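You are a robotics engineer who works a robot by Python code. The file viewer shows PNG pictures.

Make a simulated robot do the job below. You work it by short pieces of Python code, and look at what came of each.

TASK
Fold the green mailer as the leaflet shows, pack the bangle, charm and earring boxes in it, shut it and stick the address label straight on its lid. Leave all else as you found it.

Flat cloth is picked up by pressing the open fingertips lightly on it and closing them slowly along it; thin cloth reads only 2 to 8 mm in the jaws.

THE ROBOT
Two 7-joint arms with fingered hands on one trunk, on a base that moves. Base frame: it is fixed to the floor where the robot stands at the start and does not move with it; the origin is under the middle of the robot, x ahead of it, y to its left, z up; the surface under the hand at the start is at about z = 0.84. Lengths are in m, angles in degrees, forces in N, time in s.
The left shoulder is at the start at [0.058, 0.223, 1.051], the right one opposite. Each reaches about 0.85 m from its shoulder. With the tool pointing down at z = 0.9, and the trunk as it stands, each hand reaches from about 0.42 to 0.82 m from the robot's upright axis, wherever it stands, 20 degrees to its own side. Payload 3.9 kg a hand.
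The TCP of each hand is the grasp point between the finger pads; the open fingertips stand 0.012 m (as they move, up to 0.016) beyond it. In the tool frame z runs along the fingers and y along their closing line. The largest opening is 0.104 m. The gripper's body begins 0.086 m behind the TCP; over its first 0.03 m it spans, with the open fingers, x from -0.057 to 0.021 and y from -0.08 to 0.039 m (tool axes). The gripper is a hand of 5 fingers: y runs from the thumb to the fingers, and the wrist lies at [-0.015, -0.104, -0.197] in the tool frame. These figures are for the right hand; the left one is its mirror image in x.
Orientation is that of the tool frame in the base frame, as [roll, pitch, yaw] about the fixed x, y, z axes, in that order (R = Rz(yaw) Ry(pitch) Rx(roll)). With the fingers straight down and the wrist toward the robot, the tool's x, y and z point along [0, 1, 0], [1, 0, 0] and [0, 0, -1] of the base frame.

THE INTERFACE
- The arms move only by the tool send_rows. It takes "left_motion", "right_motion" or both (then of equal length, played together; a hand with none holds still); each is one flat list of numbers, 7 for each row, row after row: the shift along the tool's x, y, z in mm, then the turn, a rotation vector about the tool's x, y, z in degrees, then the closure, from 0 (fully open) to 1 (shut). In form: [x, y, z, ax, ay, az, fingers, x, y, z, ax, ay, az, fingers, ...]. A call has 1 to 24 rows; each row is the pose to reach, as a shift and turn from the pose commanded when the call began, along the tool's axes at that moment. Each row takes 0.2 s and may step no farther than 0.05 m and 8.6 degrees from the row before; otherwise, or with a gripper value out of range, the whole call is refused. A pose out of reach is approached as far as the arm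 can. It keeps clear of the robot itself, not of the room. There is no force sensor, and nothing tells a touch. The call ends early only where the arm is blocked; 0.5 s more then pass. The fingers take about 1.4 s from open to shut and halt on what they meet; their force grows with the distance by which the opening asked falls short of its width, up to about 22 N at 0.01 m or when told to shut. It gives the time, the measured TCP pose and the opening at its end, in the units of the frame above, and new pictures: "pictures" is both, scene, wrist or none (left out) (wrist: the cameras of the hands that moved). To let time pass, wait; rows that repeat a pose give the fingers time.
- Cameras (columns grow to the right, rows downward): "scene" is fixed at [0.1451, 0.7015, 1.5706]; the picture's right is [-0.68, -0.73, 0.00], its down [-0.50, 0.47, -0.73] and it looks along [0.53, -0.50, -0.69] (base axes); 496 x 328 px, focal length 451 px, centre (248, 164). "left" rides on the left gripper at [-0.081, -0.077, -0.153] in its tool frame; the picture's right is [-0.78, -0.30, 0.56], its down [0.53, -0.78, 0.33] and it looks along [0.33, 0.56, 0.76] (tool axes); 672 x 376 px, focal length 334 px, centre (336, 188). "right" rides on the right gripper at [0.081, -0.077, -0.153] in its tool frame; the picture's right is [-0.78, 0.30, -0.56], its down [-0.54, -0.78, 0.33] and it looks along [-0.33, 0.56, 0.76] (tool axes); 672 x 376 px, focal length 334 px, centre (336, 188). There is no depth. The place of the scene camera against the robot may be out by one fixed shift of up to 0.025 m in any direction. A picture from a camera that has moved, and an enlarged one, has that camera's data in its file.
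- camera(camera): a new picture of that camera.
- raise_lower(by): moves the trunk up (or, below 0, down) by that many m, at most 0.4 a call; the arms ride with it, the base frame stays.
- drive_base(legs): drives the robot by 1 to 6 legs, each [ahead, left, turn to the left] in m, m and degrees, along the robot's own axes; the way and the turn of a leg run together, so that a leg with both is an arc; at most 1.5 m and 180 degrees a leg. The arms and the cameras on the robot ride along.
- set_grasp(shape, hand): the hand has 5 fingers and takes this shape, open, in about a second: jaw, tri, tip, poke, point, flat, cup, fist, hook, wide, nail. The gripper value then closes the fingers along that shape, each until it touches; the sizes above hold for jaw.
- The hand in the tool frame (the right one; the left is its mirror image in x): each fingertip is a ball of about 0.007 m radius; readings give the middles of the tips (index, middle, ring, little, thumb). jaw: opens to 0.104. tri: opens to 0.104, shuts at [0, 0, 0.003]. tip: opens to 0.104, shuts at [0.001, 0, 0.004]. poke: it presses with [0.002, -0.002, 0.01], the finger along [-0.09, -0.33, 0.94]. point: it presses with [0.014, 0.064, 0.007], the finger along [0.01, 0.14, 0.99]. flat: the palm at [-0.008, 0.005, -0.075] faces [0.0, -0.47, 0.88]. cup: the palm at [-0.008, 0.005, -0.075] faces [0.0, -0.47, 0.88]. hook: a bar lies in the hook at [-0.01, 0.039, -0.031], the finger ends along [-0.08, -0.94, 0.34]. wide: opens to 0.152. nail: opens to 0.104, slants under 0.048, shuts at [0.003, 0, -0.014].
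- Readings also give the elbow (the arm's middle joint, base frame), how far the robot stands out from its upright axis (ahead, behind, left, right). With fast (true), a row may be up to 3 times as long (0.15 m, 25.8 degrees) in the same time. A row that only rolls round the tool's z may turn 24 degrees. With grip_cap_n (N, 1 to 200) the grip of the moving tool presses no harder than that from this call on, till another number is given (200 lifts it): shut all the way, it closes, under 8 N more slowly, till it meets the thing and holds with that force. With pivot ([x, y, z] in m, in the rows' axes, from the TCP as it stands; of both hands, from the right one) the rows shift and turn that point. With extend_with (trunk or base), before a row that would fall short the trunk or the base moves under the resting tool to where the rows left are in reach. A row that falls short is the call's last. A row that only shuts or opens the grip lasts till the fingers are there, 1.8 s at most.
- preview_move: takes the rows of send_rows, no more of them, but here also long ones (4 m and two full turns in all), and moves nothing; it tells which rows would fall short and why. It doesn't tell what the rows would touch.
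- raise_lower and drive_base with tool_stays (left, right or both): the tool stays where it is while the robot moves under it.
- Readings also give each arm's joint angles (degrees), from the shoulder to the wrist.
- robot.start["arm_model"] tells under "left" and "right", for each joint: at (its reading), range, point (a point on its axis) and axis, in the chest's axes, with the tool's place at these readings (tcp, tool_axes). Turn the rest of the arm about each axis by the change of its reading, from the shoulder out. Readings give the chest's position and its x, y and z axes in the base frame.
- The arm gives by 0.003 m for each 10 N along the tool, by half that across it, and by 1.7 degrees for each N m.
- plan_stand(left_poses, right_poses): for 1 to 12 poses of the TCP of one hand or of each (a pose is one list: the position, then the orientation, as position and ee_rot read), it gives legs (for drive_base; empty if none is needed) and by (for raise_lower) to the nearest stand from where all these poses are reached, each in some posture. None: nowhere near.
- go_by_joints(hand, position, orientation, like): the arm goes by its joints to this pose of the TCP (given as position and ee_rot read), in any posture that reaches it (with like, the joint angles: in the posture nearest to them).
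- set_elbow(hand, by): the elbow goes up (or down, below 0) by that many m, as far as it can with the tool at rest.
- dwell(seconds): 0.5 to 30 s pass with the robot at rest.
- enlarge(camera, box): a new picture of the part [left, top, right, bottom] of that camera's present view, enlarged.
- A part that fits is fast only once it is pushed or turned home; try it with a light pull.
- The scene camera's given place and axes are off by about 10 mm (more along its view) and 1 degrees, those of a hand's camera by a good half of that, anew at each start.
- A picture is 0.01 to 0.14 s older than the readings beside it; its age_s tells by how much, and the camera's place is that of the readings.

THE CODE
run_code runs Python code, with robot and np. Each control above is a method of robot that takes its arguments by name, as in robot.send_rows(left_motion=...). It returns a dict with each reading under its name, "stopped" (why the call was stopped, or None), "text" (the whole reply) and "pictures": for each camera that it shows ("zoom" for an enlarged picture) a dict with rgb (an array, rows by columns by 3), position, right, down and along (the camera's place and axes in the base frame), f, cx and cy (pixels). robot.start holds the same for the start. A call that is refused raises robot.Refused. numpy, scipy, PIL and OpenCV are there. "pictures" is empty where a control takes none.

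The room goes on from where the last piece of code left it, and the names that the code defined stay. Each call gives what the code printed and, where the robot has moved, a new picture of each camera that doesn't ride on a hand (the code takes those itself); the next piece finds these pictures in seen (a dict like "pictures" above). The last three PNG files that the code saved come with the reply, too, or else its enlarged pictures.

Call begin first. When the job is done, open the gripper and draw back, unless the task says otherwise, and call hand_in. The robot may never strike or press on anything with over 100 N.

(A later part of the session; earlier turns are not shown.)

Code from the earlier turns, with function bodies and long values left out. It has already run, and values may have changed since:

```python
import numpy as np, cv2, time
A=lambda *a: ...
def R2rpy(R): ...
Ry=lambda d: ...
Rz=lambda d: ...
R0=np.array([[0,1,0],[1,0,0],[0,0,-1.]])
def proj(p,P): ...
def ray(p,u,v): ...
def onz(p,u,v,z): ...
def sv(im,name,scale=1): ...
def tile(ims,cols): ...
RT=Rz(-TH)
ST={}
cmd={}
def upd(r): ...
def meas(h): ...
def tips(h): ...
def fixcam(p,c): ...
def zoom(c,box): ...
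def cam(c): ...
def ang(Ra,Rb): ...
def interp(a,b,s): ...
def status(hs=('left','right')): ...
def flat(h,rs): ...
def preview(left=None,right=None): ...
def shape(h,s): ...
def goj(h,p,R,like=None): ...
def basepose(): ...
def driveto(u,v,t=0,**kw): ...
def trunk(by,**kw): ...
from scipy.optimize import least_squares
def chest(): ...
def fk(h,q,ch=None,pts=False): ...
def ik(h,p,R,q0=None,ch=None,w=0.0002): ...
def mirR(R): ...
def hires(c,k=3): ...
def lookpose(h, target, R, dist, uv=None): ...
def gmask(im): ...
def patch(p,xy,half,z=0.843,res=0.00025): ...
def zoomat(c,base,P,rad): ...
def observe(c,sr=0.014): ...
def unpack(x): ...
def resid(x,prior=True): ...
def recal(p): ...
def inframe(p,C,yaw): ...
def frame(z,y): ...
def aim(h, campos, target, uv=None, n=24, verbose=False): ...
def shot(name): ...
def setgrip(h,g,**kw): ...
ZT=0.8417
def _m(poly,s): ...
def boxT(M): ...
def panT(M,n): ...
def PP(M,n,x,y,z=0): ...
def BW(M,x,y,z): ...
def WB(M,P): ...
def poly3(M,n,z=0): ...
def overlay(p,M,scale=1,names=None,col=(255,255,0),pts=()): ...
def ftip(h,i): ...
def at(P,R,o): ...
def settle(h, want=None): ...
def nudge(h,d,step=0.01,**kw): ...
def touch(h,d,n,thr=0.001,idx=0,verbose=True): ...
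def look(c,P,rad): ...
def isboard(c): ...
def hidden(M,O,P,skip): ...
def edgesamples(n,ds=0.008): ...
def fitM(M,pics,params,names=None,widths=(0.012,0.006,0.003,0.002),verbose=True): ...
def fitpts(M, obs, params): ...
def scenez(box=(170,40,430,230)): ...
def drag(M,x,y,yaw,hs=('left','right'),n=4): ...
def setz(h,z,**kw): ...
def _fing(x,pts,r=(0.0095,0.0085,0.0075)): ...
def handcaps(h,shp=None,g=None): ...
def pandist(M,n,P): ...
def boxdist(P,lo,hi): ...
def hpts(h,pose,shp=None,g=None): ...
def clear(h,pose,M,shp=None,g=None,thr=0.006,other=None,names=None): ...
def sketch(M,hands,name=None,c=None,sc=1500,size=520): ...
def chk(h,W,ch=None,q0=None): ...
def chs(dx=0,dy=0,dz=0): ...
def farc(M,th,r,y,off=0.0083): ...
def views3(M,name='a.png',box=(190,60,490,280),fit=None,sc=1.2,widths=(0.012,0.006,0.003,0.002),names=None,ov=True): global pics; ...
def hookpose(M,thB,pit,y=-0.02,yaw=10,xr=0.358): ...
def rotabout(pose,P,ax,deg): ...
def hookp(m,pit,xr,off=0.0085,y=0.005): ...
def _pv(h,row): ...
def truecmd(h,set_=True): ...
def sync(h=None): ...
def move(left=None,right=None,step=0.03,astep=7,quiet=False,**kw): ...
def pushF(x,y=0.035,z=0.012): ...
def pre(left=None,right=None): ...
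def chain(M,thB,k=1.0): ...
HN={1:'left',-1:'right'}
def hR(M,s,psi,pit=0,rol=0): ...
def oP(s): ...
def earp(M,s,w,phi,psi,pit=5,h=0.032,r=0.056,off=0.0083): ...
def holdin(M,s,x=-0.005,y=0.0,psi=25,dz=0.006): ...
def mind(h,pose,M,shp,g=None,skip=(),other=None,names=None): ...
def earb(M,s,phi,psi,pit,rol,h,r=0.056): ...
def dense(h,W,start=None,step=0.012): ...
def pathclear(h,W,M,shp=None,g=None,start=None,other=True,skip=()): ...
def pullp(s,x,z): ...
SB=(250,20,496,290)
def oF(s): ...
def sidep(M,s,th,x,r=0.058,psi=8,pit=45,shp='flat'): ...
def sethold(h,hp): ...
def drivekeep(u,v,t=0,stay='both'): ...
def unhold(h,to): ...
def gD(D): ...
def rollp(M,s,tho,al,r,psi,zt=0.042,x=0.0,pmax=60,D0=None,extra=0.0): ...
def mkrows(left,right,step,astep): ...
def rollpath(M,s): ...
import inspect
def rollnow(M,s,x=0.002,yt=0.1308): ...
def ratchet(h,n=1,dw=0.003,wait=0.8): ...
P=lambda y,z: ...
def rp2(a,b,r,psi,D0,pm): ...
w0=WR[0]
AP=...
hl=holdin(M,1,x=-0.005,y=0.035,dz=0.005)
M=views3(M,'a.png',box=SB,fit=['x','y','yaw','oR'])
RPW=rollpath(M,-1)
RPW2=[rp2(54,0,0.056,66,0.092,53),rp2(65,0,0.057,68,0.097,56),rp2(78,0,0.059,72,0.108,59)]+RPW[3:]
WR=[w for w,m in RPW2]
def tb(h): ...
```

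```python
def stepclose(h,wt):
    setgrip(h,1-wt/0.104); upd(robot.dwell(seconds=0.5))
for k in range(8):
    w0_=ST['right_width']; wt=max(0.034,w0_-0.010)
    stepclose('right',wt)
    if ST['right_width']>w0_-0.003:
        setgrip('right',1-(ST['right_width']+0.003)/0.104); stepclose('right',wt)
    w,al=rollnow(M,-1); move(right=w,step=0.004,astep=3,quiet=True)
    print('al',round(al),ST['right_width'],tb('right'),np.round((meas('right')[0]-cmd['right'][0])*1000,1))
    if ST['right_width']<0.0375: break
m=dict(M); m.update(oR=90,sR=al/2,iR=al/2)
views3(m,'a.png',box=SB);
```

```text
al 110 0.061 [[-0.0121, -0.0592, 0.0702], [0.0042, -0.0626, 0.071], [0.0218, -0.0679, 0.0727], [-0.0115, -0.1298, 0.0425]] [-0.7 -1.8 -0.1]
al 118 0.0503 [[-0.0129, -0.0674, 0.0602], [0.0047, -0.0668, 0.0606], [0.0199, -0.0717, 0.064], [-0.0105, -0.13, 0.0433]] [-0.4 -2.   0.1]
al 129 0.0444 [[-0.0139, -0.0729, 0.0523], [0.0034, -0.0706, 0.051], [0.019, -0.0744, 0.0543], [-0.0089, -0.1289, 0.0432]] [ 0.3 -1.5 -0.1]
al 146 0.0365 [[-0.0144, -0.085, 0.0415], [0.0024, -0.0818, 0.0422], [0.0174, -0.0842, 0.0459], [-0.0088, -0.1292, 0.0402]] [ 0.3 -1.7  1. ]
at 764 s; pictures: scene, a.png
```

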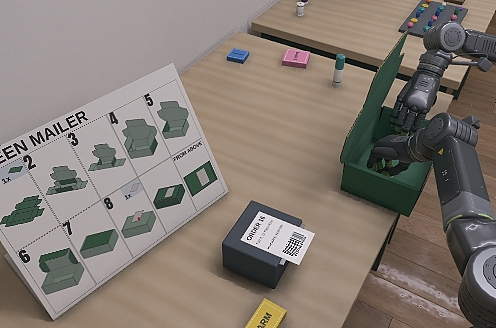

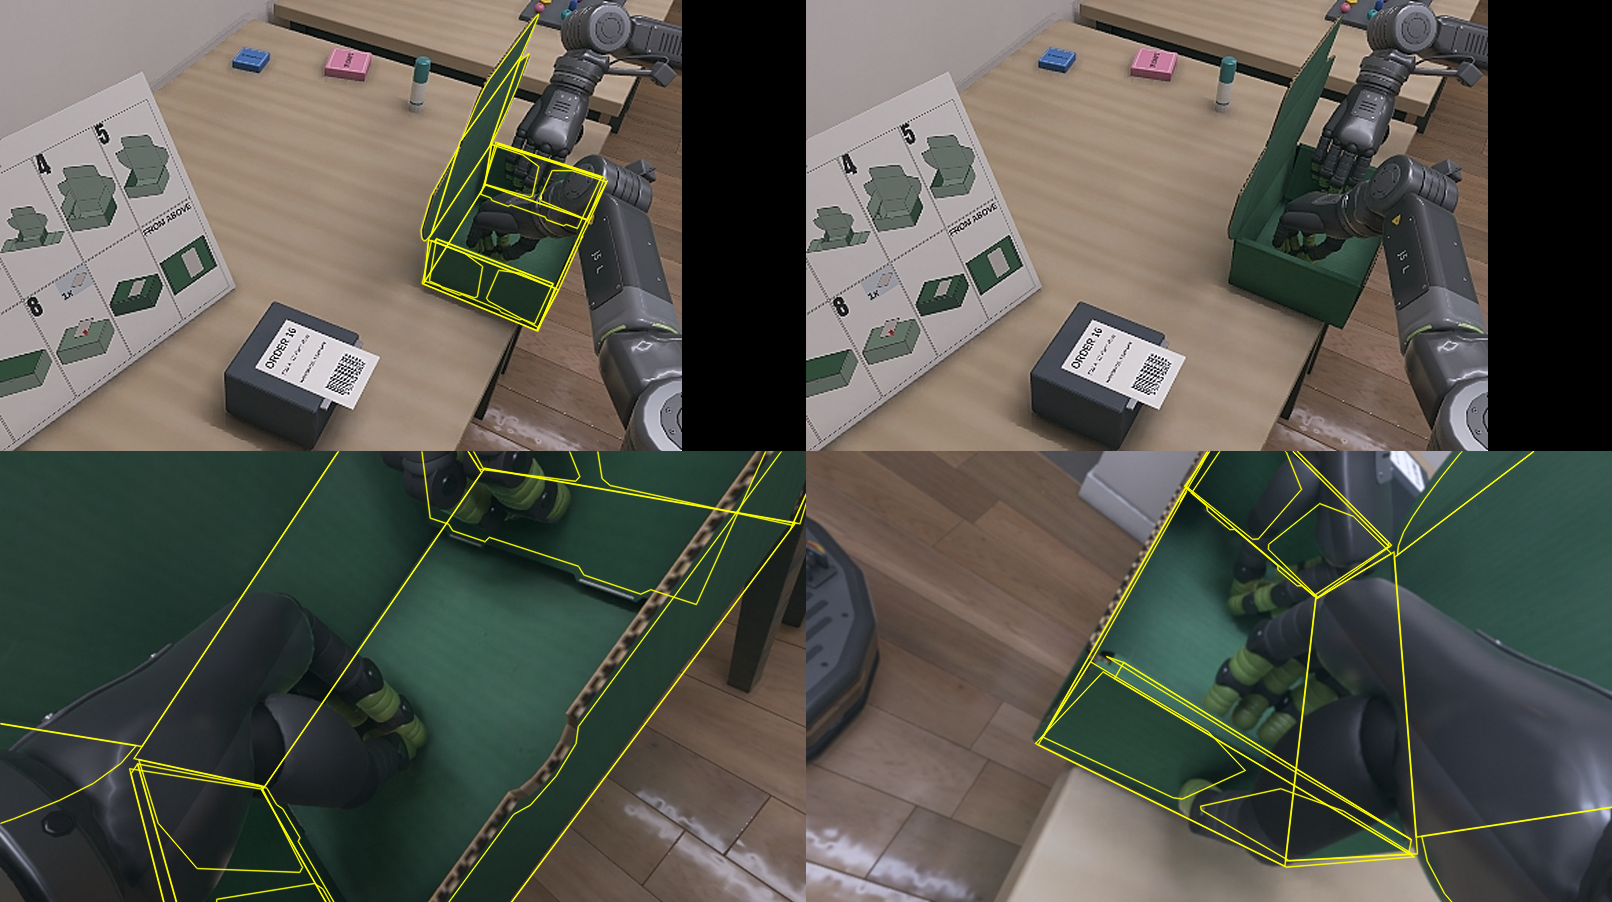

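```python
R=hR(M,-1,90,0)
P=lambda y,z: BW(M,0.002,-y,z)-R@A(-0.011,0,0.004)
g=1-0.036/0.104
move(right=[(P(0.1065,0.036),R,g),(P(0.1065,0.023),R,g)],step=0.004,astep=3); print(ST['right_width'],tb('right'))
move(right=(P(0.109,0.023),R,1-0.029/0.104),quiet=True); print(ST['right_width'],tb('right'))
move(right=[(P(0.112,0.024),R,1-0.022/0.104),(P(0.115,0.026),R,1-0.015/0.104),(P(0.117,0.027),R,1-0.008/0.104),(P(0.117,0.027),R,1)],step=0.0015); print(ST['right_width'],tb('right'))
upd(robot.dwell(seconds=1.0)); print(ST['right_width'],tb('right')); status()
z=zoom('left',[340,0,620,150]); sv(tile([z,cam('right')],2),'a.png')
```

```text
right p [ 0.4357 -0.3137  0.87  ] err mm [-1.7  0.5  1.3] ang 0.3 w 0.0348 q [80.2, 32.0, -63.6, 70.9, 101.3, -79.8, -55.9]
0.0348 [[-0.0165, -0.0822, 0.024], [0.0006, -0.0812, 0.0252], [0.0152, -0.0816, 0.0288], [-0.012, -0.1314, 0.0249]]
0.0303 [[-0.016, -0.0879, 0.0211], [0.0014, -0.0864, 0.0214], [0.0167, -0.0841, 0.026], [-0.0096, -0.1312, 0.0224]]
right p [ 0.4376 -0.3242  0.8713] err mm [ 0.2  0.6 -1.4] ang 0.4 w 0.0177 q [80.2, 32.9, -63.0, 70.8, 101.8, -80.7, -56.7]
0.0177 [[-0.0164, -0.1011, 0.0254], [0.0018, -0.0992, 0.0258], [0.0186, -0.0983, 0.0305], [-0.0093, -0.129, 0.0271]]
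0.013 [[-0.0128, -0.1062, 0.025], [0.0035, -0.1059, 0.0253], [0.0196, -0.104, 0.0288], [-0.0076, -0.1284, 0.0262]]
left p [ 0.4433 -0.174   0.8568] err mm [ 1.9 -0.3  8.1] ang 0.5 w 0.0 q [86.0, 25.0, -81.3, 92.8, 54.4, -66.5, 45.9]
right p [ 0.4388 -0.3263  0.8697] err mm [ 1.4 -1.5 -3. ] ang 0.2 w 0.013 q [80.3, 33.0, -63.0, 70.8, 101.7, -80.9, -56.8]
at 771 s; pictures: scene, a.png
```

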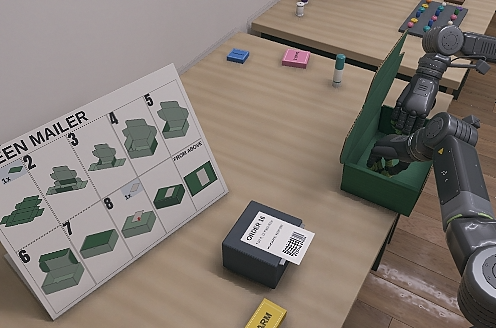

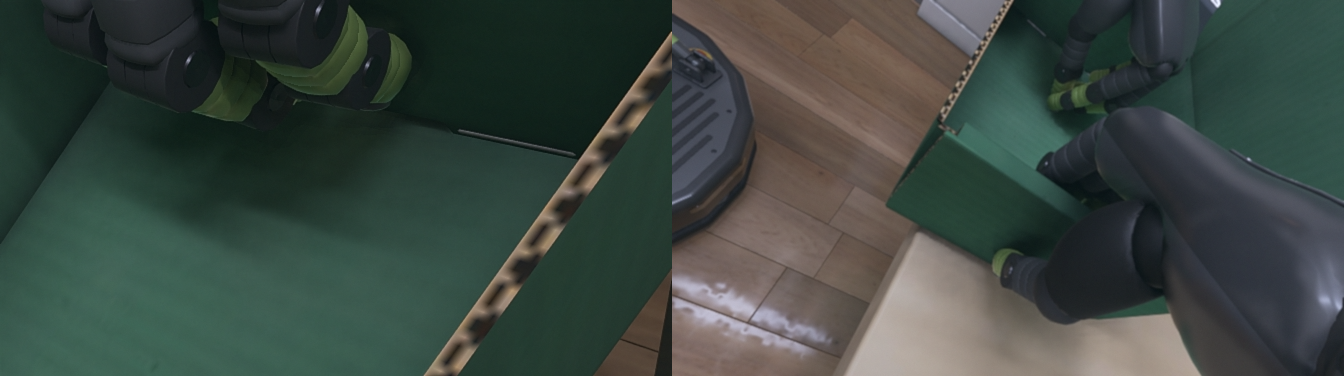

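```python
move(right=(P(0.1185,0.025),R),quiet=True)
for k in range(3):
    upd(robot.dwell(seconds=0.8)); print(ST['right_width'],tb('right'))
    if ST['right_width']<0.0098: break
    ratchet('right',dw=0.002); print('r',ST['right_width'],tb('right'))
status()
z=zoom('left',[480,0,630,84]); sv(tile([z,cam('right')],2),'a.png')
```

```text
0.008 [[-0.0151, -0.1095, 0.0243], [0.0015, -0.1082, 0.0239], [0.0179, -0.1068, 0.028], [-0.0096, -0.1286, 0.0248]]
left p [ 0.4429 -0.1744  0.8541] err mm [ 1.4 -0.7  5.4] ang 0.5 w 0.0 q [85.9, 24.9, -81.4, 92.7, 54.3, -66.5, 45.9]
right p [ 0.437  -0.3269  0.8686] err mm [-0.4 -0.6 -2.1] ang 0.3 w 0.008 q [80.0, 33.1, -63.0, 70.7, 101.7, -80.9, -57.1]
at 773 s; pictures: scene, a.png
```

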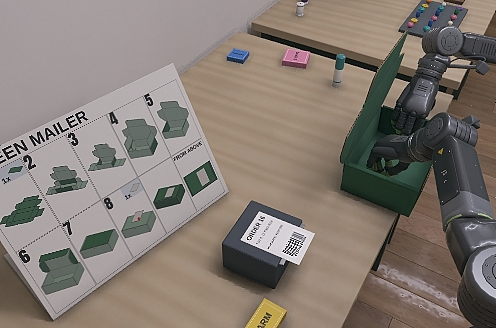

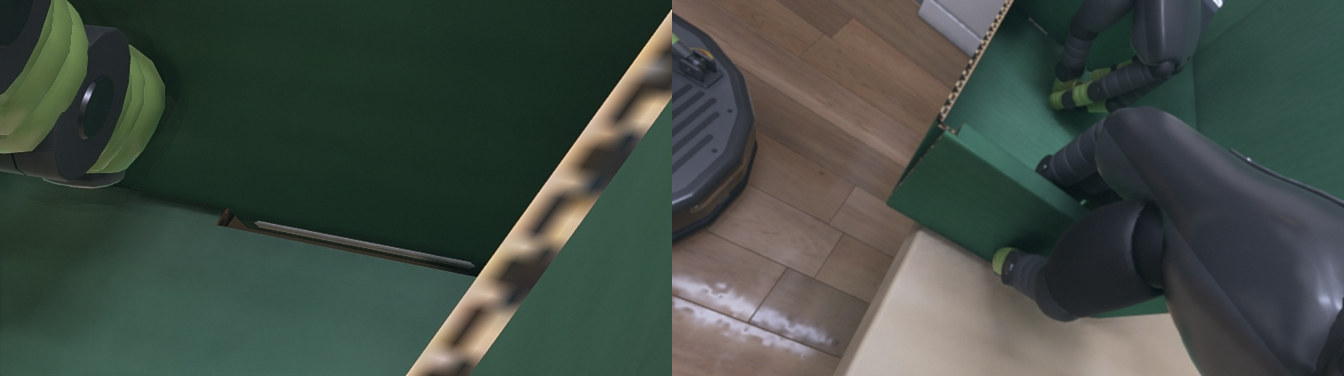

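```python
move(right=(P(0.119,0.021),R),step=0.002)
setgrip('right',1-0.02/0.104); upd(robot.dwell(seconds=0.5))
setgrip('right',1-0.04/0.104); upd(robot.dwell(seconds=0.5))
M.update(oR=90,sR=90,iR=90)
move(right=(P(0.119,0.11),R),step=0.02)
z=zoom('left',[380,0,630,140]); z2=zoom('right',[200,0,420,124]); sv(tile([z,z2,cam('right'),cam('left')],2),'a.png')
```

```text
right p [ 0.4365 -0.3271  0.8676] err mm [-0.9 -0.3  0.9] ang 0.3 w 0.008 q [79.8, 33.1, -63.0, 70.7, 101.6, -80.7, -57.3]
right p [ 0.4373 -0.3267  0.9554] err mm [-0.1  0.1 -0.3] ang 0.3 w 0.0376 q [89.0, 32.4, -61.9, 69.5, 105.2, -87.5, -52.3]
at 778 s; pictures: scene, a.png
```

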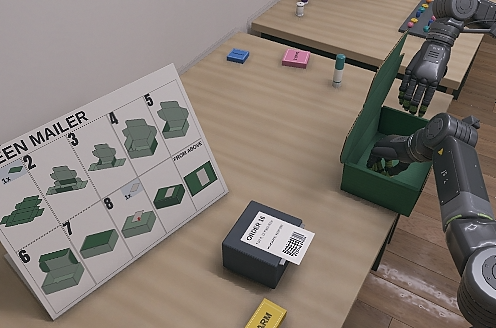

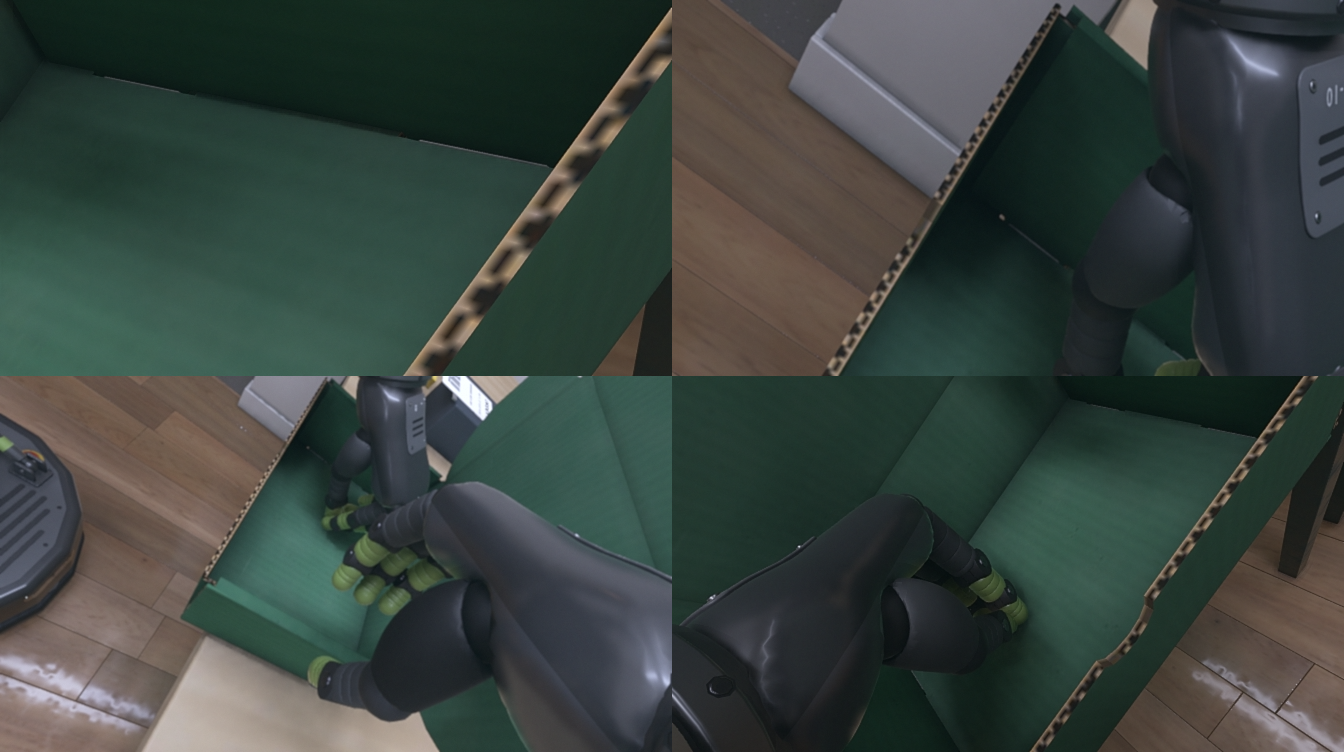

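```python
W=[(BW(M,-0.02,-0.17,0.16),hR(M,-1,70,0)),(BW(M,-0.10,-0.17,0.20),hR(M,-1,30,0))]
pathclear('right',W,M); pre(right=W); move(right=W,step=0.025)
unhold('left',(BW(M,-0.10,0.17,0.20),hR(M,1,30,0)))
M=views3(M,'a.png',box=SB,fit=['x','y','yaw','B','lid','F','tuck','wL','wR'])
```

```text
path clearance 22.8 mm lid palm
right p [ 0.3464 -0.3779  1.0425] err mm [ 0.1 -0.3  0.8] ang 0.6 w 0.0376 q [97.9, 55.2, -61.7, 113.5, 84.2, -83.7, 28.7]
path clearance 32.2 mm lid palm
left p [ 0.3476 -0.0383  1.0422] err mm [ 0.7 -0.7  0.5] ang 0.2 w 0.0 q [100.3, 49.5, -64.4, 113.3, 82.4, -84.0, 33.7]
fit {'x': 0.4479, 'y': -0.2069, 'yaw': 0.2, 'B': 86.3, 'lid': 8.1, 'F': 84.2, 'tuck': 2.7, 'wL': -0.3, 'wR': 0.4} n 318 med 0.79 {'F': 55, 'B': 0, 'lid': 0, 'tuck': 38, 'wL': 27, 'wR': 21}
at 784 s; pictures: scene, a.png
```

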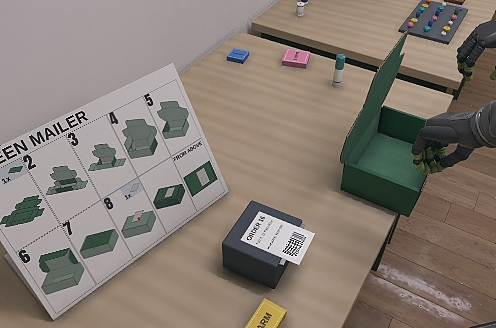

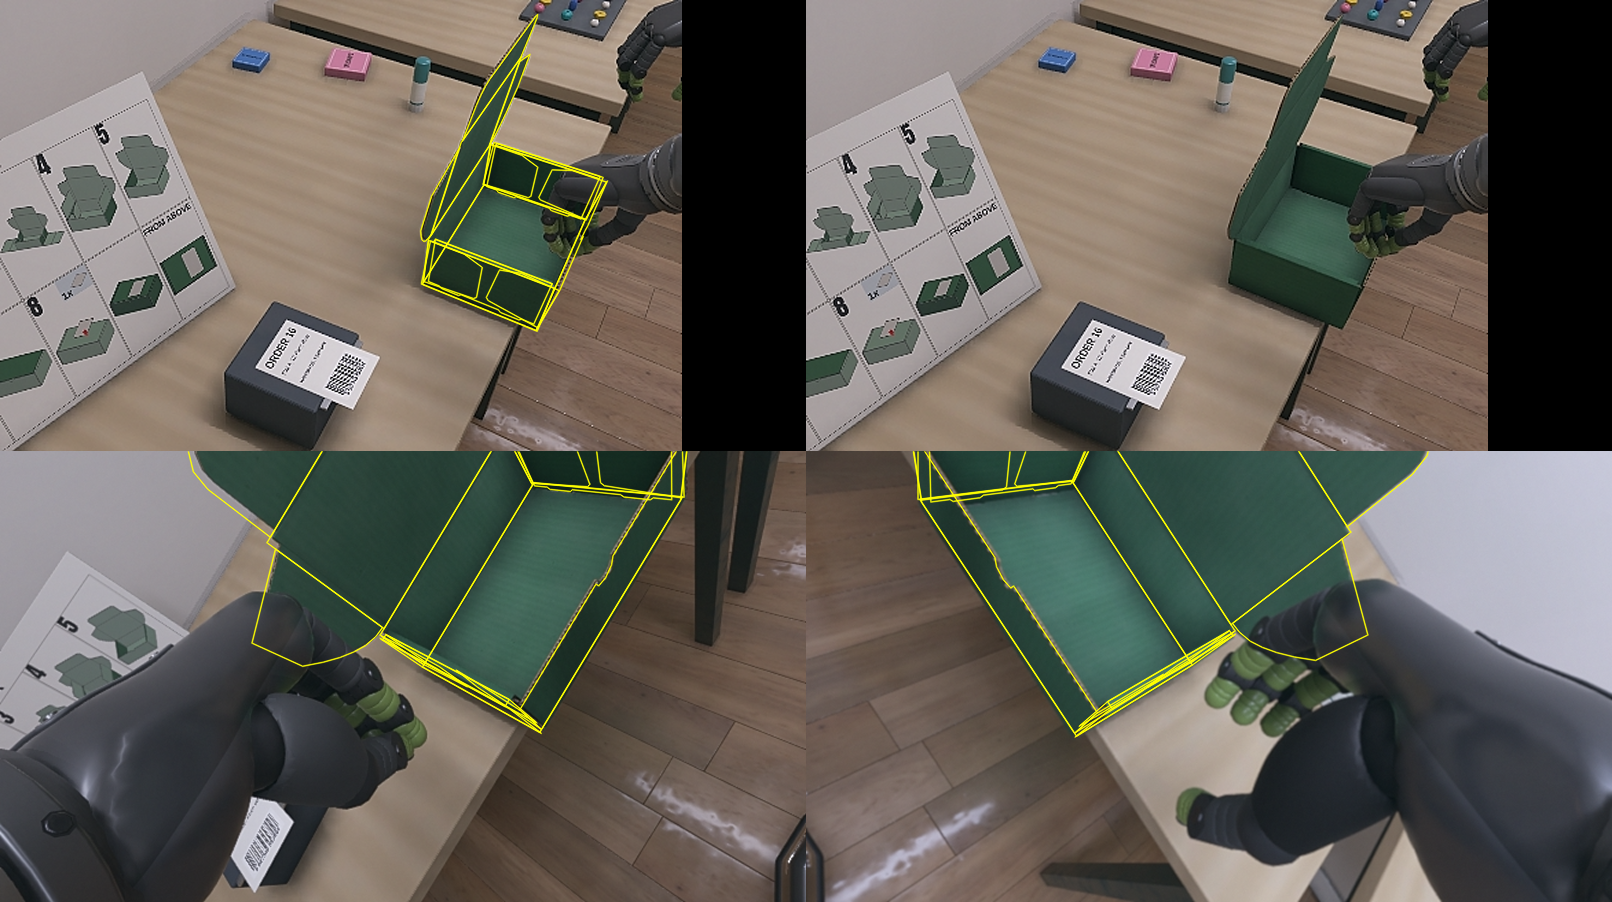

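```python
setgrip('right',1)
def pushp(s,x,z=0.028,y=0.085): 
    R=hR(M,s,30,18); return at(BW(M,x,y*s,z),R,A(0.011*s,0.006,0.004))
for s in(1,-1):
    h=HN[s]; W=[pushp(s,-0.14,0.12,0.12),pushp(s,-0.125),pushp(s,-0.10)]
    pathclear(h,W,M,other=False)
    for x in(-0.10,-0.095,-0.09): print(x,clear(h,pushp(s,x),M,thr=0.012))
    chk(h,W+[pushp(s,-0.04)])
a=hpts('left',pushp(1,-0.1)); b=hpts('right',pushp(-1,-0.1)); print(clear('left',pushp(1,-0.1),M,other=b,thr=0.05))
sketch(M,[a,b],'a.png',sc=1000);
```

```text
path clearance -9.6 mm F ring1
-0.1 {'F': 'ring1:-10 ring0:-9 lit1:-8', 'eFL': 'lit1:-6 lit0:-4 lit2:-3', 'oL': 'lit0:0 lit1:0 lit2:2', 'sL': 'lit0:2 lit1:2', 'iL': 'lit0:2 lit1:2 lit2:4'}
-0.095 {'F': 'ring1:-9 mid1:-9 mid0:-8', 'eFL': 'lit1:-7 lit0:-5 lit2:-4', 'oL': 'lit0:-3 lit1:-3 lit2:-1', 'sL': 'lit0:-3 lit1:-3 ring0:11', 'iL': 'lit0:-3 lit1:-3 lit2:-1'}
-0.09 {'F': 'mid1:-10 ring2:-7 mid2:-6', 'eFL': 'lit1:-7 lit0:-5 lit2:-5', 'oL': 'lit0:-4 lit1:-4 lit2:-1', 'sL': 'lit0:-8 lit1:-8 ring0:10', 'iL': 'lit1:-8 lit0:-8 lit2:-5'}
   [ 0.296 -0.093  0.964] [ 82.  54. -65. 140.  49. -71.  56.] 
   [ 0.311 -0.128  0.872] [ 69.  47. -74. 134.  28. -67.  59.] 
   [ 0.336 -0.128  0.872] [ 71.  46. -73. 130.  30. -64.  57.] 
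   [ 0.396 -0.128  0.872] [ 73.  43. -73. 117.  36. -57.  50.] 
path clearance -9.6 mm F ring1
-0.1 {'F': 'ring1:-10 ring0:-9 lit1:-8', 'eFR': 'lit1:-6 lit0:-4 lit2:-3', 'oR': 'lit0:0 lit1:0 lit2:2', 'sR': 'lit0:2 lit1:2', 'iR': 'lit0:2 lit1:2 lit2:4'}
-0.095 {'F': 'ring1:-9 mid1:-9 mid0:-8', 'eFR': 'lit1:-7 lit0:-4 lit2:-4', 'oR': 'lit0:-3 lit1:-3 lit2:-1', 'sR': 'lit0:-3 lit1:-3 ring0:11', 'iR': 'lit0:-3 lit1:-3 lit2:-1'}
-0.09 {'F': 'mid1:-10 ring2:-7 mid2:-6', 'eFR': 'lit1:-7 lit0:-4 lit2:-4', 'oR': 'lit0:-4 lit1:-4 lit2:-1', 'sR': 'lit0:-8 lit1:-8 ring0:10', 'iR': 'lit1:-8 lit0:-8 lit2:-5'}
   [ 0.297 -0.321  0.964] [ 80.  62. -63. 140.  54. -66.  51.] 
   [ 0.312 -0.286  0.872] [ 67.  54. -71. 136.  31. -62.  55.] 
   [ 0.337 -0.286  0.872] [ 68.  53. -71. 131.  33. -60.  53.] 
   [ 0.397 -0.286  0.872] [ 72.  48. -71. 118.  39. -54.  46.] 
{'base': 'ring2:26 mid2:27 mid1:34', 'F': 'ring1:-10 ring0:-9 lit1:-8', 'eFL': 'lit1:-6 lit0:-4 lit2:-3', 'oL': 'lit0:0 lit1:0 lit2:2', 'sL': 'lit0:2 lit1:2 ring0:12', 'iL': 'lit0:2 lit1:2 lit2:4', 'table': 'ring2:43 mid2:48 lit2:48'}
at 787 s; pictures: scene, a.png
```

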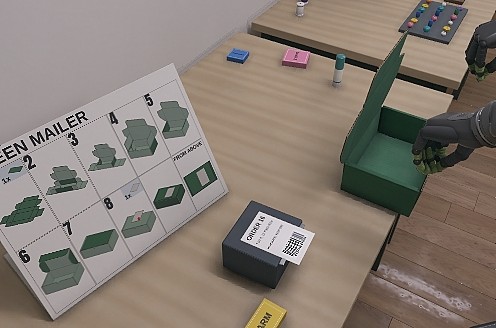

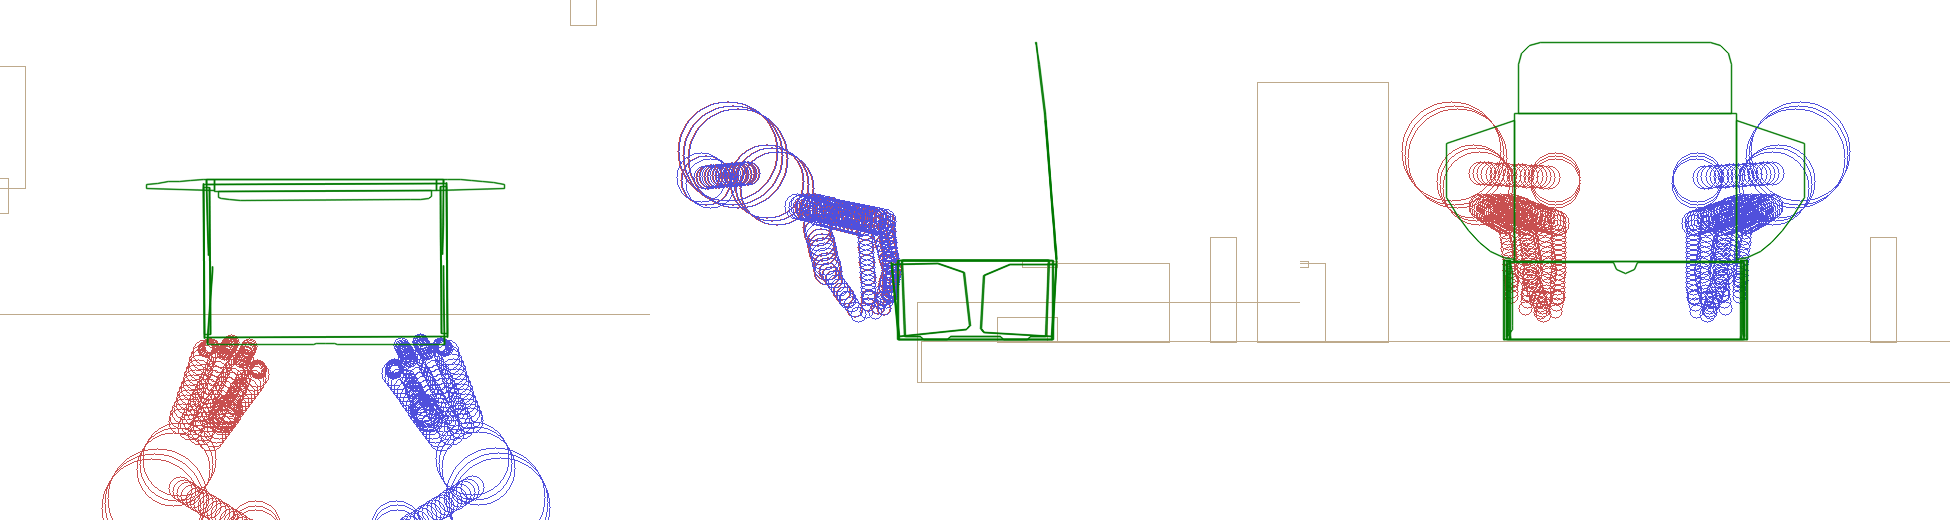

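```python
def sidep2(M,s,x=-0.015,z=0.055,dy=0,psi=90):
    R=hR(M,s,psi,0); return at(BW(M,x,s*(0.1185+dy),z),R,A(0.008*s,0,0.004))
g=1-0.04/0.104
WW_={}
for s in(1,-1):
    h=HN[s]; WW_[h]=[(BW(M,-0.04,0.15*s,0.16),hR(M,s,65,0),g),sidep2(M,s,z=0.115)+(g,),sidep2(M,s)+(g,)]
    pathclear(h,WW_[h],M,g=g,other=False)
    M2=dict(M); M2['x']=0.50; chk(h,WW_[h]+[sidep2(M2,s)])
pre(left=WW_['left']+[sidep2(M2,1)],right=WW_['right']+[sidep2(M2,-1)])
move(left=WW_['left'],right=WW_['right'],step=0.025)
print(tb('left'),tb('right'))
move(left=(None,None,1),right=(None,None,1),grip_cap_n=8); upd(robot.dwell(seconds=0.5)); print(tb('left'),tb('right'))
```

```text
path clearance 12.8 mm eFL mid2
   [ 0.407 -0.057  1.002] [ 91.  40. -60.  89.  96. -80. -17.] 
   [ 0.425 -0.088  0.961] [ 88.  29. -60.  73. 102. -87. -47.] 
   [ 0.425 -0.088  0.901] [ 82.  30. -61.  74. 100. -82. -50.] 
   [ 0.477 -0.088  0.901] [ 86.  22. -62.  54. 100. -85. -60.] 
path clearance 14.7 mm oR th2
   [ 0.408 -0.357  1.002] [ 90.  43. -59.  88.  97. -82. -21.] 
   [ 0.425 -0.325  0.961] [ 88.  33. -59.  72. 103. -89. -50.] 
   [ 0.425 -0.325  0.901] [ 82.  34. -61.  74. 101. -84. -53.] 
   [ 0.477 -0.325  0.901] [ 86.  25. -61.  54. 101. -86. -63.] 
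left p [ 0.4251 -0.0895  0.9   ] err mm [ 0.5 -1.1 -0.7] ang 0.2 w 0.0389 q [82.7, 30.9, -63.3, 75.4, 101.0, -80.5, -49.0]
right p [ 0.4238 -0.325   0.9002] err mm [-1.4  0.4 -0.5] ang 0.5 w 0.0388 q [82.0, 35.0, -62.0, 75.6, 102.4, -82.5, -52.3]
[[-0.0281, 0.0905, 0.0547], [-0.0121, 0.0907, 0.0546], [0.005, 0.0901, 0.0585], [-0.0225, 0.1453, 0.055]] [[-0.0304, -0.0905, 0.055], [-0.0137, -0.0919, 0.0542], [0.0044, -0.0912, 0.0585], [-0.0243, -0.1462, 0.0557]]
left p [ 0.4243 -0.0893  0.9005] err mm [-0.3 -0.9 -0.2] ang 0.3 w 0.0062 q [82.8, 30.7, -63.3, 75.4, 101.0, -80.5, -49.2]
right p [ 0.4243 -0.3241  0.9007] err mm [-0.9  1.3  0. ] ang 0.3 w 0.0017 q [82.0, 34.8, -62.0, 75.6, 102.6, -82.7, -52.7]
[[-0.0291, 0.1053, 0.0549], [-0.0118, 0.1052, 0.0544], [0.0042, 0.1057, 0.0591], [-0.0231, 0.1256, 0.0559]] [[-0.0304, -0.1126, 0.0545], [-0.0133, -0.1098, 0.0567], [0.0037, -0.1095, 0.0583], [-0.0243, -0.132, 0.0551]]
at 794 s; pictures: scene
```

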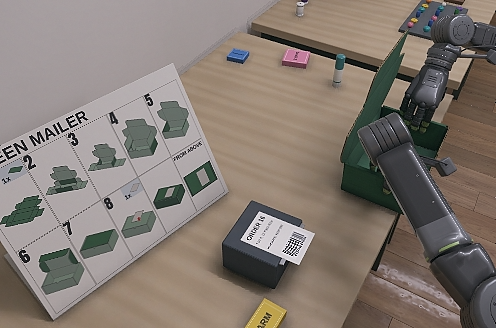

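```python
pl,pr=cmd['left'][0].copy(),cmd['right'][0].copy()
D=[A(0.002,0,0.002),A(0.052,0,0.002),A(0.054,0,0)]
move(left=[(pl+d,None) for d in D],right=[(pr+d,None) for d in D],step=0.008)
move(left=(None,None,g),right=(None,None,g),grip_cap_n=200,quiet=True)
M['x']+=0.054; M['y']=-0.2095
WL=[(pl+A(0.05,0,0.06),None),(BW(M,-0.06,0.15,0.16),hR(M,1,65,0)),(BW(M,-0.13,0.17,0.20),hR(M,1,30,0))]
WRr=[(pr+A(0.05,0,0.06),None),(BW(M,-0.06,-0.15,0.16),hR(M,-1,65,0)),(BW(M,-0.13,-0.17,0.20),hR(M,-1,30,0))]
pre(left=WL,right=WRr); move(left=WL,right=WRr,step=0.025)
M=views3(M,'a.png',box=SB,fit=['x','y','yaw','B','lid','F','tuck','wL','wR'])
```

```text
left p [ 0.479  -0.0915  0.9021] err mm [ 0.5 -3.1  1.4] ang 0.3 w 0.0064 q [86.3, 21.7, -62.9, 55.0, 100.6, -83.8, -59.8]
right p [ 0.4786 -0.3239  0.9006] err mm [-0.7  1.6 -0.1] ang 0.4 w 0.0018 q [86.5, 25.8, -63.5, 55.2, 102.9, -85.4, -63.2]
left p [ 0.3709 -0.037   1.0427] err mm [-0.5  2.9  1. ] ang 0.2 w 0.0401 q [101.5, 47.5, -66.6, 108.2, 82.0, -82.5, 30.9]
right p [ 0.3711 -0.3809  1.0412] err mm [-1.3 -1.1 -0.5] ang 0.3 w 0.0395 q [100.0, 53.6, -64.9, 108.1, 84.7, -81.9, 24.5]
fit {'x': 0.5021, 'y': -0.2081, 'yaw': 0.7, 'B': 87.4, 'lid': 6.8, 'F': 84.6, 'tuck': 2.4, 'wL': -1.8, 'wR': 0.7} n 309 med 0.99 {'F': 46, 'B': 0, 'lid': 0, 'tuck': 41, 'wL': 27, 'wR': 24}
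at 801 s; pictures: scene, a.png
```

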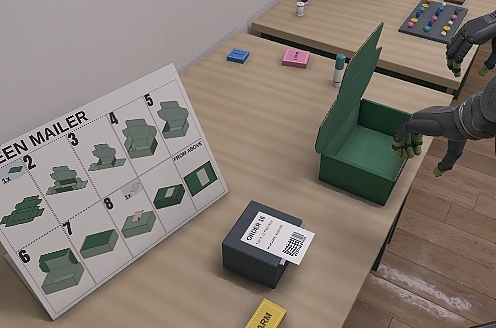

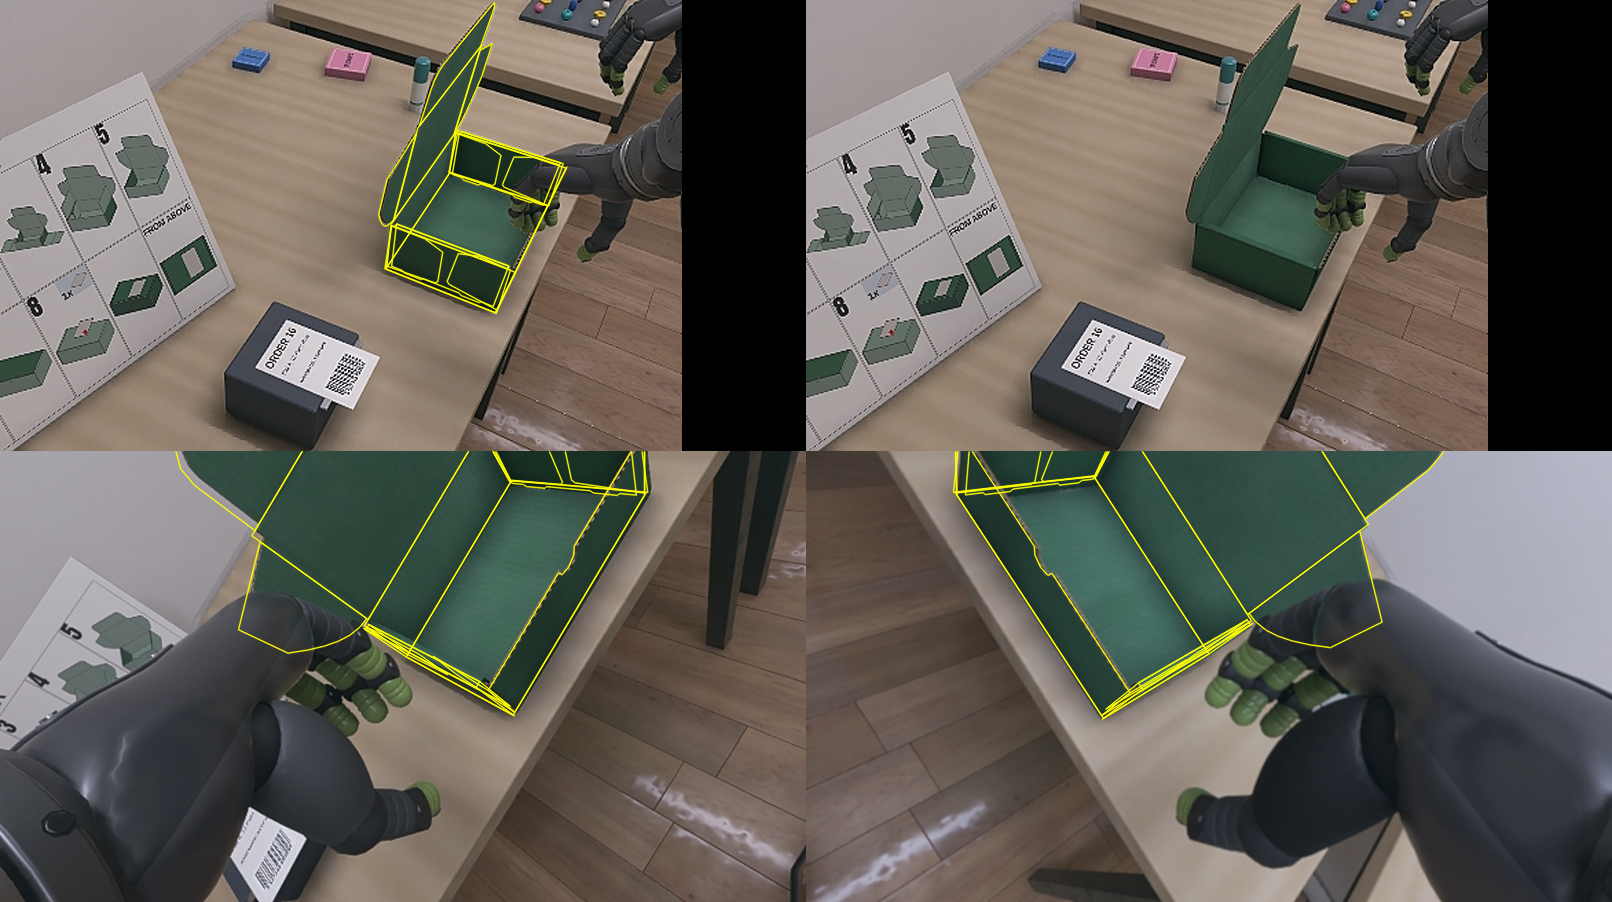

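```python
za=zoom('scene',[270,36,330,76]); zb=zoom('scene',[212,38,268,75]); zc=zoom('scene',[222,275,302,328])
sv(tile([za,zb,zc],3),'a.png',1.2)
r=robot.plan_stand(right_poses=[list(map(float,RT.T@A(1.02,-0.45,0.86)))+list(map(float,R2rpy(RT.T@Ry(-15)@R0)))]); print(r['text'])
print(basepose(),ST['trunk travel left (down, up)'],ST['chest position'],ST['stands out'])
```

```text
legs: [[0.375, 0.0, 0.0], [0.0, 0.0, 30.0]]
by: 0.0
[-0.1286 -0.1901  0.2   ] [-0.208, 0.183] [-0.0671, -0.2157, 1.0901] [0.572, 0.411, 0.527, 0.552]
at 801 s; pictures: scene, a.png
```

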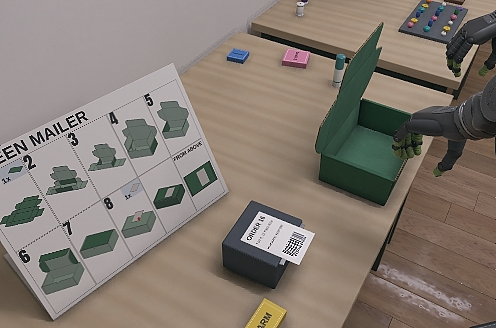

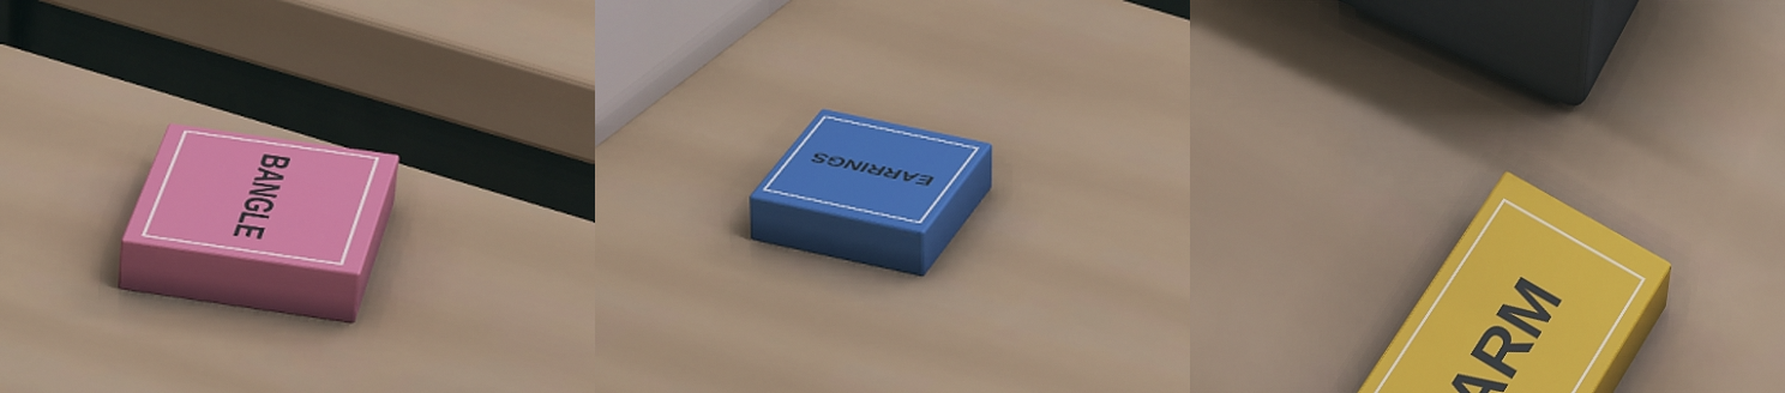

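```python
def corners(b):
    R=Rz(b['yaw']); return {k+l:A(b['x'],b['y'],b.get('z0',ZT))+R@A(sx*b['a']/2,sy*b['b']/2,b['h']*(l=='t')) for k,sx,sy in(('fl',1,1),('fr',1,-1),('nr',-1,-1),('nl',-1,1)) for l in 'tb'}
def fitbox(b,obs,params=('x','y','yaw','a','b','h')):
    b=dict(b); sc={k:1. if k=='yaw' else 0.001 for k in params}
    def res(x):
        m=dict(b); m.update({k:b[k]+x[i]*sc[k] for i,k in enumerate(params)}); C=corners(m); out=[]
        for p,u,v,k in obs:
            o,d=ray(p,u,v); e=C[k]-o; out+=list((e-d*(e@d))*1000)
        return np.concatenate([out,x*0.002])
    s=least_squares(res,np.zeros(len(params))); b.update({k:round(float(b[k]+s.x[i]*sc[k]),4) for i,k in enumerate(params)})
    print(b,np.round(np.linalg.norm(s.fun[:-len(params)].reshape(-1,3),axis=1),1)); return b
def boxov(p,b,sc=1,col=(255,255,0),im=None):
    im=cv2.resize(p['rgb'],None,fx=sc,fy=sc,interpolation=cv2.INTER_CUBIC) if im is None else im; C=corners(b); K=['fl','fr','nr','nl']
    for l in 'tb': cv2.polylines(im,[np.round(proj(p,np.array([C[k+l] for k in K]))*sc*8).astype(np.int32)],True,col,1,cv2.LINE_AA,3)
    return im
f=lambda u,v,k=0:(u/1.2-496*k,v/1.2)
BAN=fitbox(dict(x=0.855,y=-0.53,yaw=17,a=0.075,b=0.075,h=0.02),[(za,*f(168,124),'frt'),(za,*f(400,156),'nrt'),(za,*f(361,274),'nlt'),(za,*f(121,240),'flt'),(za,*f(118,288),'flb'),(za,*f(354,323),'nlb')])
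EAR=fitbox(dict(x=1.02,y=-0.45,yaw=5,a=0.055,b=0.055,h=0.02),[(zb,*f(822,109,1),'frt'),(zb,*f(992,144,1),'nrt'),(zb,*f(925,232,1),'nlt'),(zb,*f(750,196,1),'flt'),(zb,*f(751,239,1),'flb'),(zb,*f(924,277,1),'nlb'),(zb,*f(991,186,1),'nrb')])
for u,v in[(1507,171),(1671,265),(1357,392),(1585,392)]: print(np.round(onz(zc,*f(u,v,2),ZT+0.02),4))
print(robot.start['text'])
```

```text
{'x': 0.8534, 'y': -0.5238, 'yaw': 16.0947, 'a': 0.0743, 'b': 0.0733, 'h': 0.017} [0.1 0.1 0.2 0.1 0.1 0.3]
{'x': 1.0147, 'y': -0.4445, 'yaw': 9.9155, 'a': 0.0541, 'b': 0.0538, 'h': 0.0142} [0.1 0.1 0.3 0.  0.1 0.3 0.2]
[0.5311 0.2412 0.8617]
[0.4873 0.2424 0.8617]
[0.5327 0.3057 0.8617]
[0.4895 0.2794 0.8617]
clock: 0.0
left_position: [0.3804, 0.2823, 1.0722]
left_ee_rot: [-179.9, 0.1, 89.9]
left_width: 0.1039
left_shape: jaw
left_fingertips: [[-0.0057, 0.0579, 0.0035], [0.0111, 0.0587, 0.0032], [0.0283, 0.0603, 0.0001], [0.043, 0.0571, -0.0183], [0.0002, -0.0592, 0.0023]]
left_joint angles: [98.7, 63.4, -35.3, 127.2, 88.6, -115.2, 55.7]
left_elbow: [0.2168, 0.511, 1.0652]
right_position: [0.4334, -0.0456, 1.0325]
right_ee_rot: [-179.9, 0.1, 89.9]
right_width: 0.1038
right_shape: jaw
right_fingertips: [[0.0064, 0.0579, 0.003], [-0.0104, 0.0595, 0.0035], [-0.0287, 0.0596, -0.0002], [-0.0431, 0.0565, -0.0187], [-0.0001, -0.0593, 0.0014]]
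right_joint angles: [113.3, 25.4, -67.9, 117.1, -104.3, 109.3, -94.7]
right_elbow: [0.3516, -0.3503, 1.1319]
trunk travel left (down, up): [-0.175, 0.216]
robot x, y, heading: [-0.0088, 0.0038, -0.1]
stands out: [0.511, 0.424, 0.591, 0.415]
chest position: [0.0187, 0.0004, 1.0569]
chest axes: [[0.9858, -0.0002, -0.168], [0.0, 1.0, -0.0011], [0.168, 0.0011, 0.9858]]
at 801 s; pictures: none, as the robot has not moved
```

```python
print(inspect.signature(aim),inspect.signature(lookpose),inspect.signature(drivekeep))
for psi,pit,p in[(130,10,A(0.30,0.02,1.0)),(140,20,A(0.27,0.0,0.98)),(150,25,A(0.25,0.0,0.95)),(125,30,A(0.25,0.08,0.98))]:
    R=hR(M,1,psi,pit); chk('left',[(p,R)]); print(np.round(R@A(0.33,0.56,0.76),2),np.round(p+R@A(-0.081,-0.077,-0.153),2),clear('left',(p,R),M,thr=0.03))
```

```text
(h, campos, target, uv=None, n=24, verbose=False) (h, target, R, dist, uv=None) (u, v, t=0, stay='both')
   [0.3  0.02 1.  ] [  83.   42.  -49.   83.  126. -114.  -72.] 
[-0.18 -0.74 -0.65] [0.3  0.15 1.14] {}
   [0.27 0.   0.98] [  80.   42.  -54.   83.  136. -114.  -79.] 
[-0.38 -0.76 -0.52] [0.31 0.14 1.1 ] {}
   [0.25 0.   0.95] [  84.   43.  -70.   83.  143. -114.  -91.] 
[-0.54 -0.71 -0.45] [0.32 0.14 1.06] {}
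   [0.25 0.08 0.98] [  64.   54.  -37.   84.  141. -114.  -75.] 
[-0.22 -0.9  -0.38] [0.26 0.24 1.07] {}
at 801 s; pictures: none, as the robot has not moved
```

```python
pl0=cmd['left']
W=[(A(0.33,0.0,1.04),hR(M,1,80,5)),(A(0.27,0.0,0.98),hR(M,1,140,20))]
pre(left=W); move(left=W)
pb=cam('left'); sv(pb,'a.png',2)
print(robot.camera(camera='right')['text'][:10])
```

```text
left p [0.2704 0.0011 0.9796] err mm [ 0.4  1.1 -0.4] ang 0.2 w 0.0401 q [79.4, 41.8, -53.5, 84.0, 135.5, -114.0, -78.0]
taken
at 806 s; pictures: scene, a.png
```

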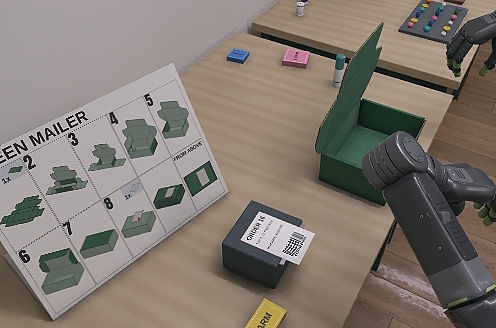

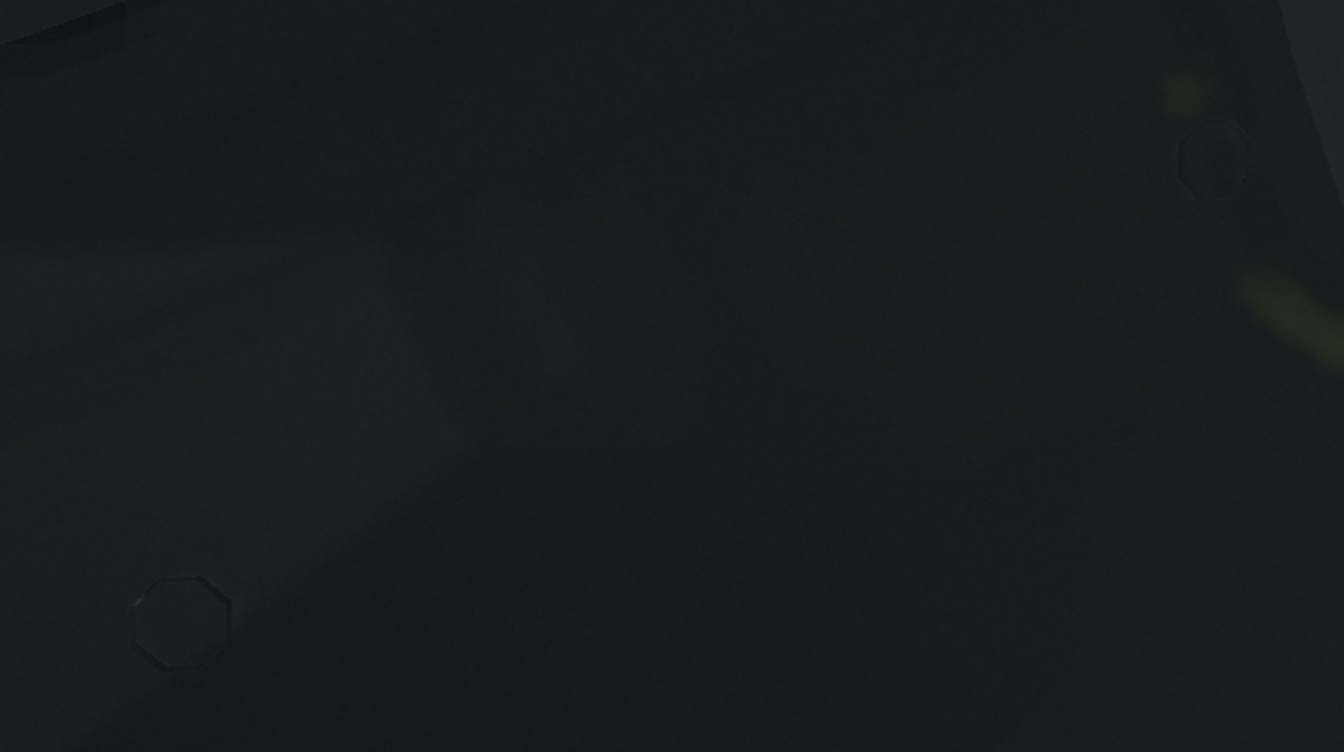

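```python
W=[(A(0.27,0.02,0.98),hR(M,1,100,20)),(A(0.14,0.02,0.95),hR(M,1,108,22))]
chk('left',W); pre(left=W); move(left=W)
pb=cam('left'); sv(pb,'a.png',2)
```

```text
[0.27 0.02 0.98] [ 72.  64. -49. 102. 133. -82. -60.] 
   [0.14 0.02 0.95] [ 63.  84. -52. 125. 145. -73. -74.] 
left p [0.1389 0.019  0.9519] err mm [-1.1 -1.   1.9] ang 0.3 w 0.0401 q [57.3, 83.2, -46.1, 125.8, 144.3, -73.5, -72.2]
at 808 s; pictures: scene, a.png
```

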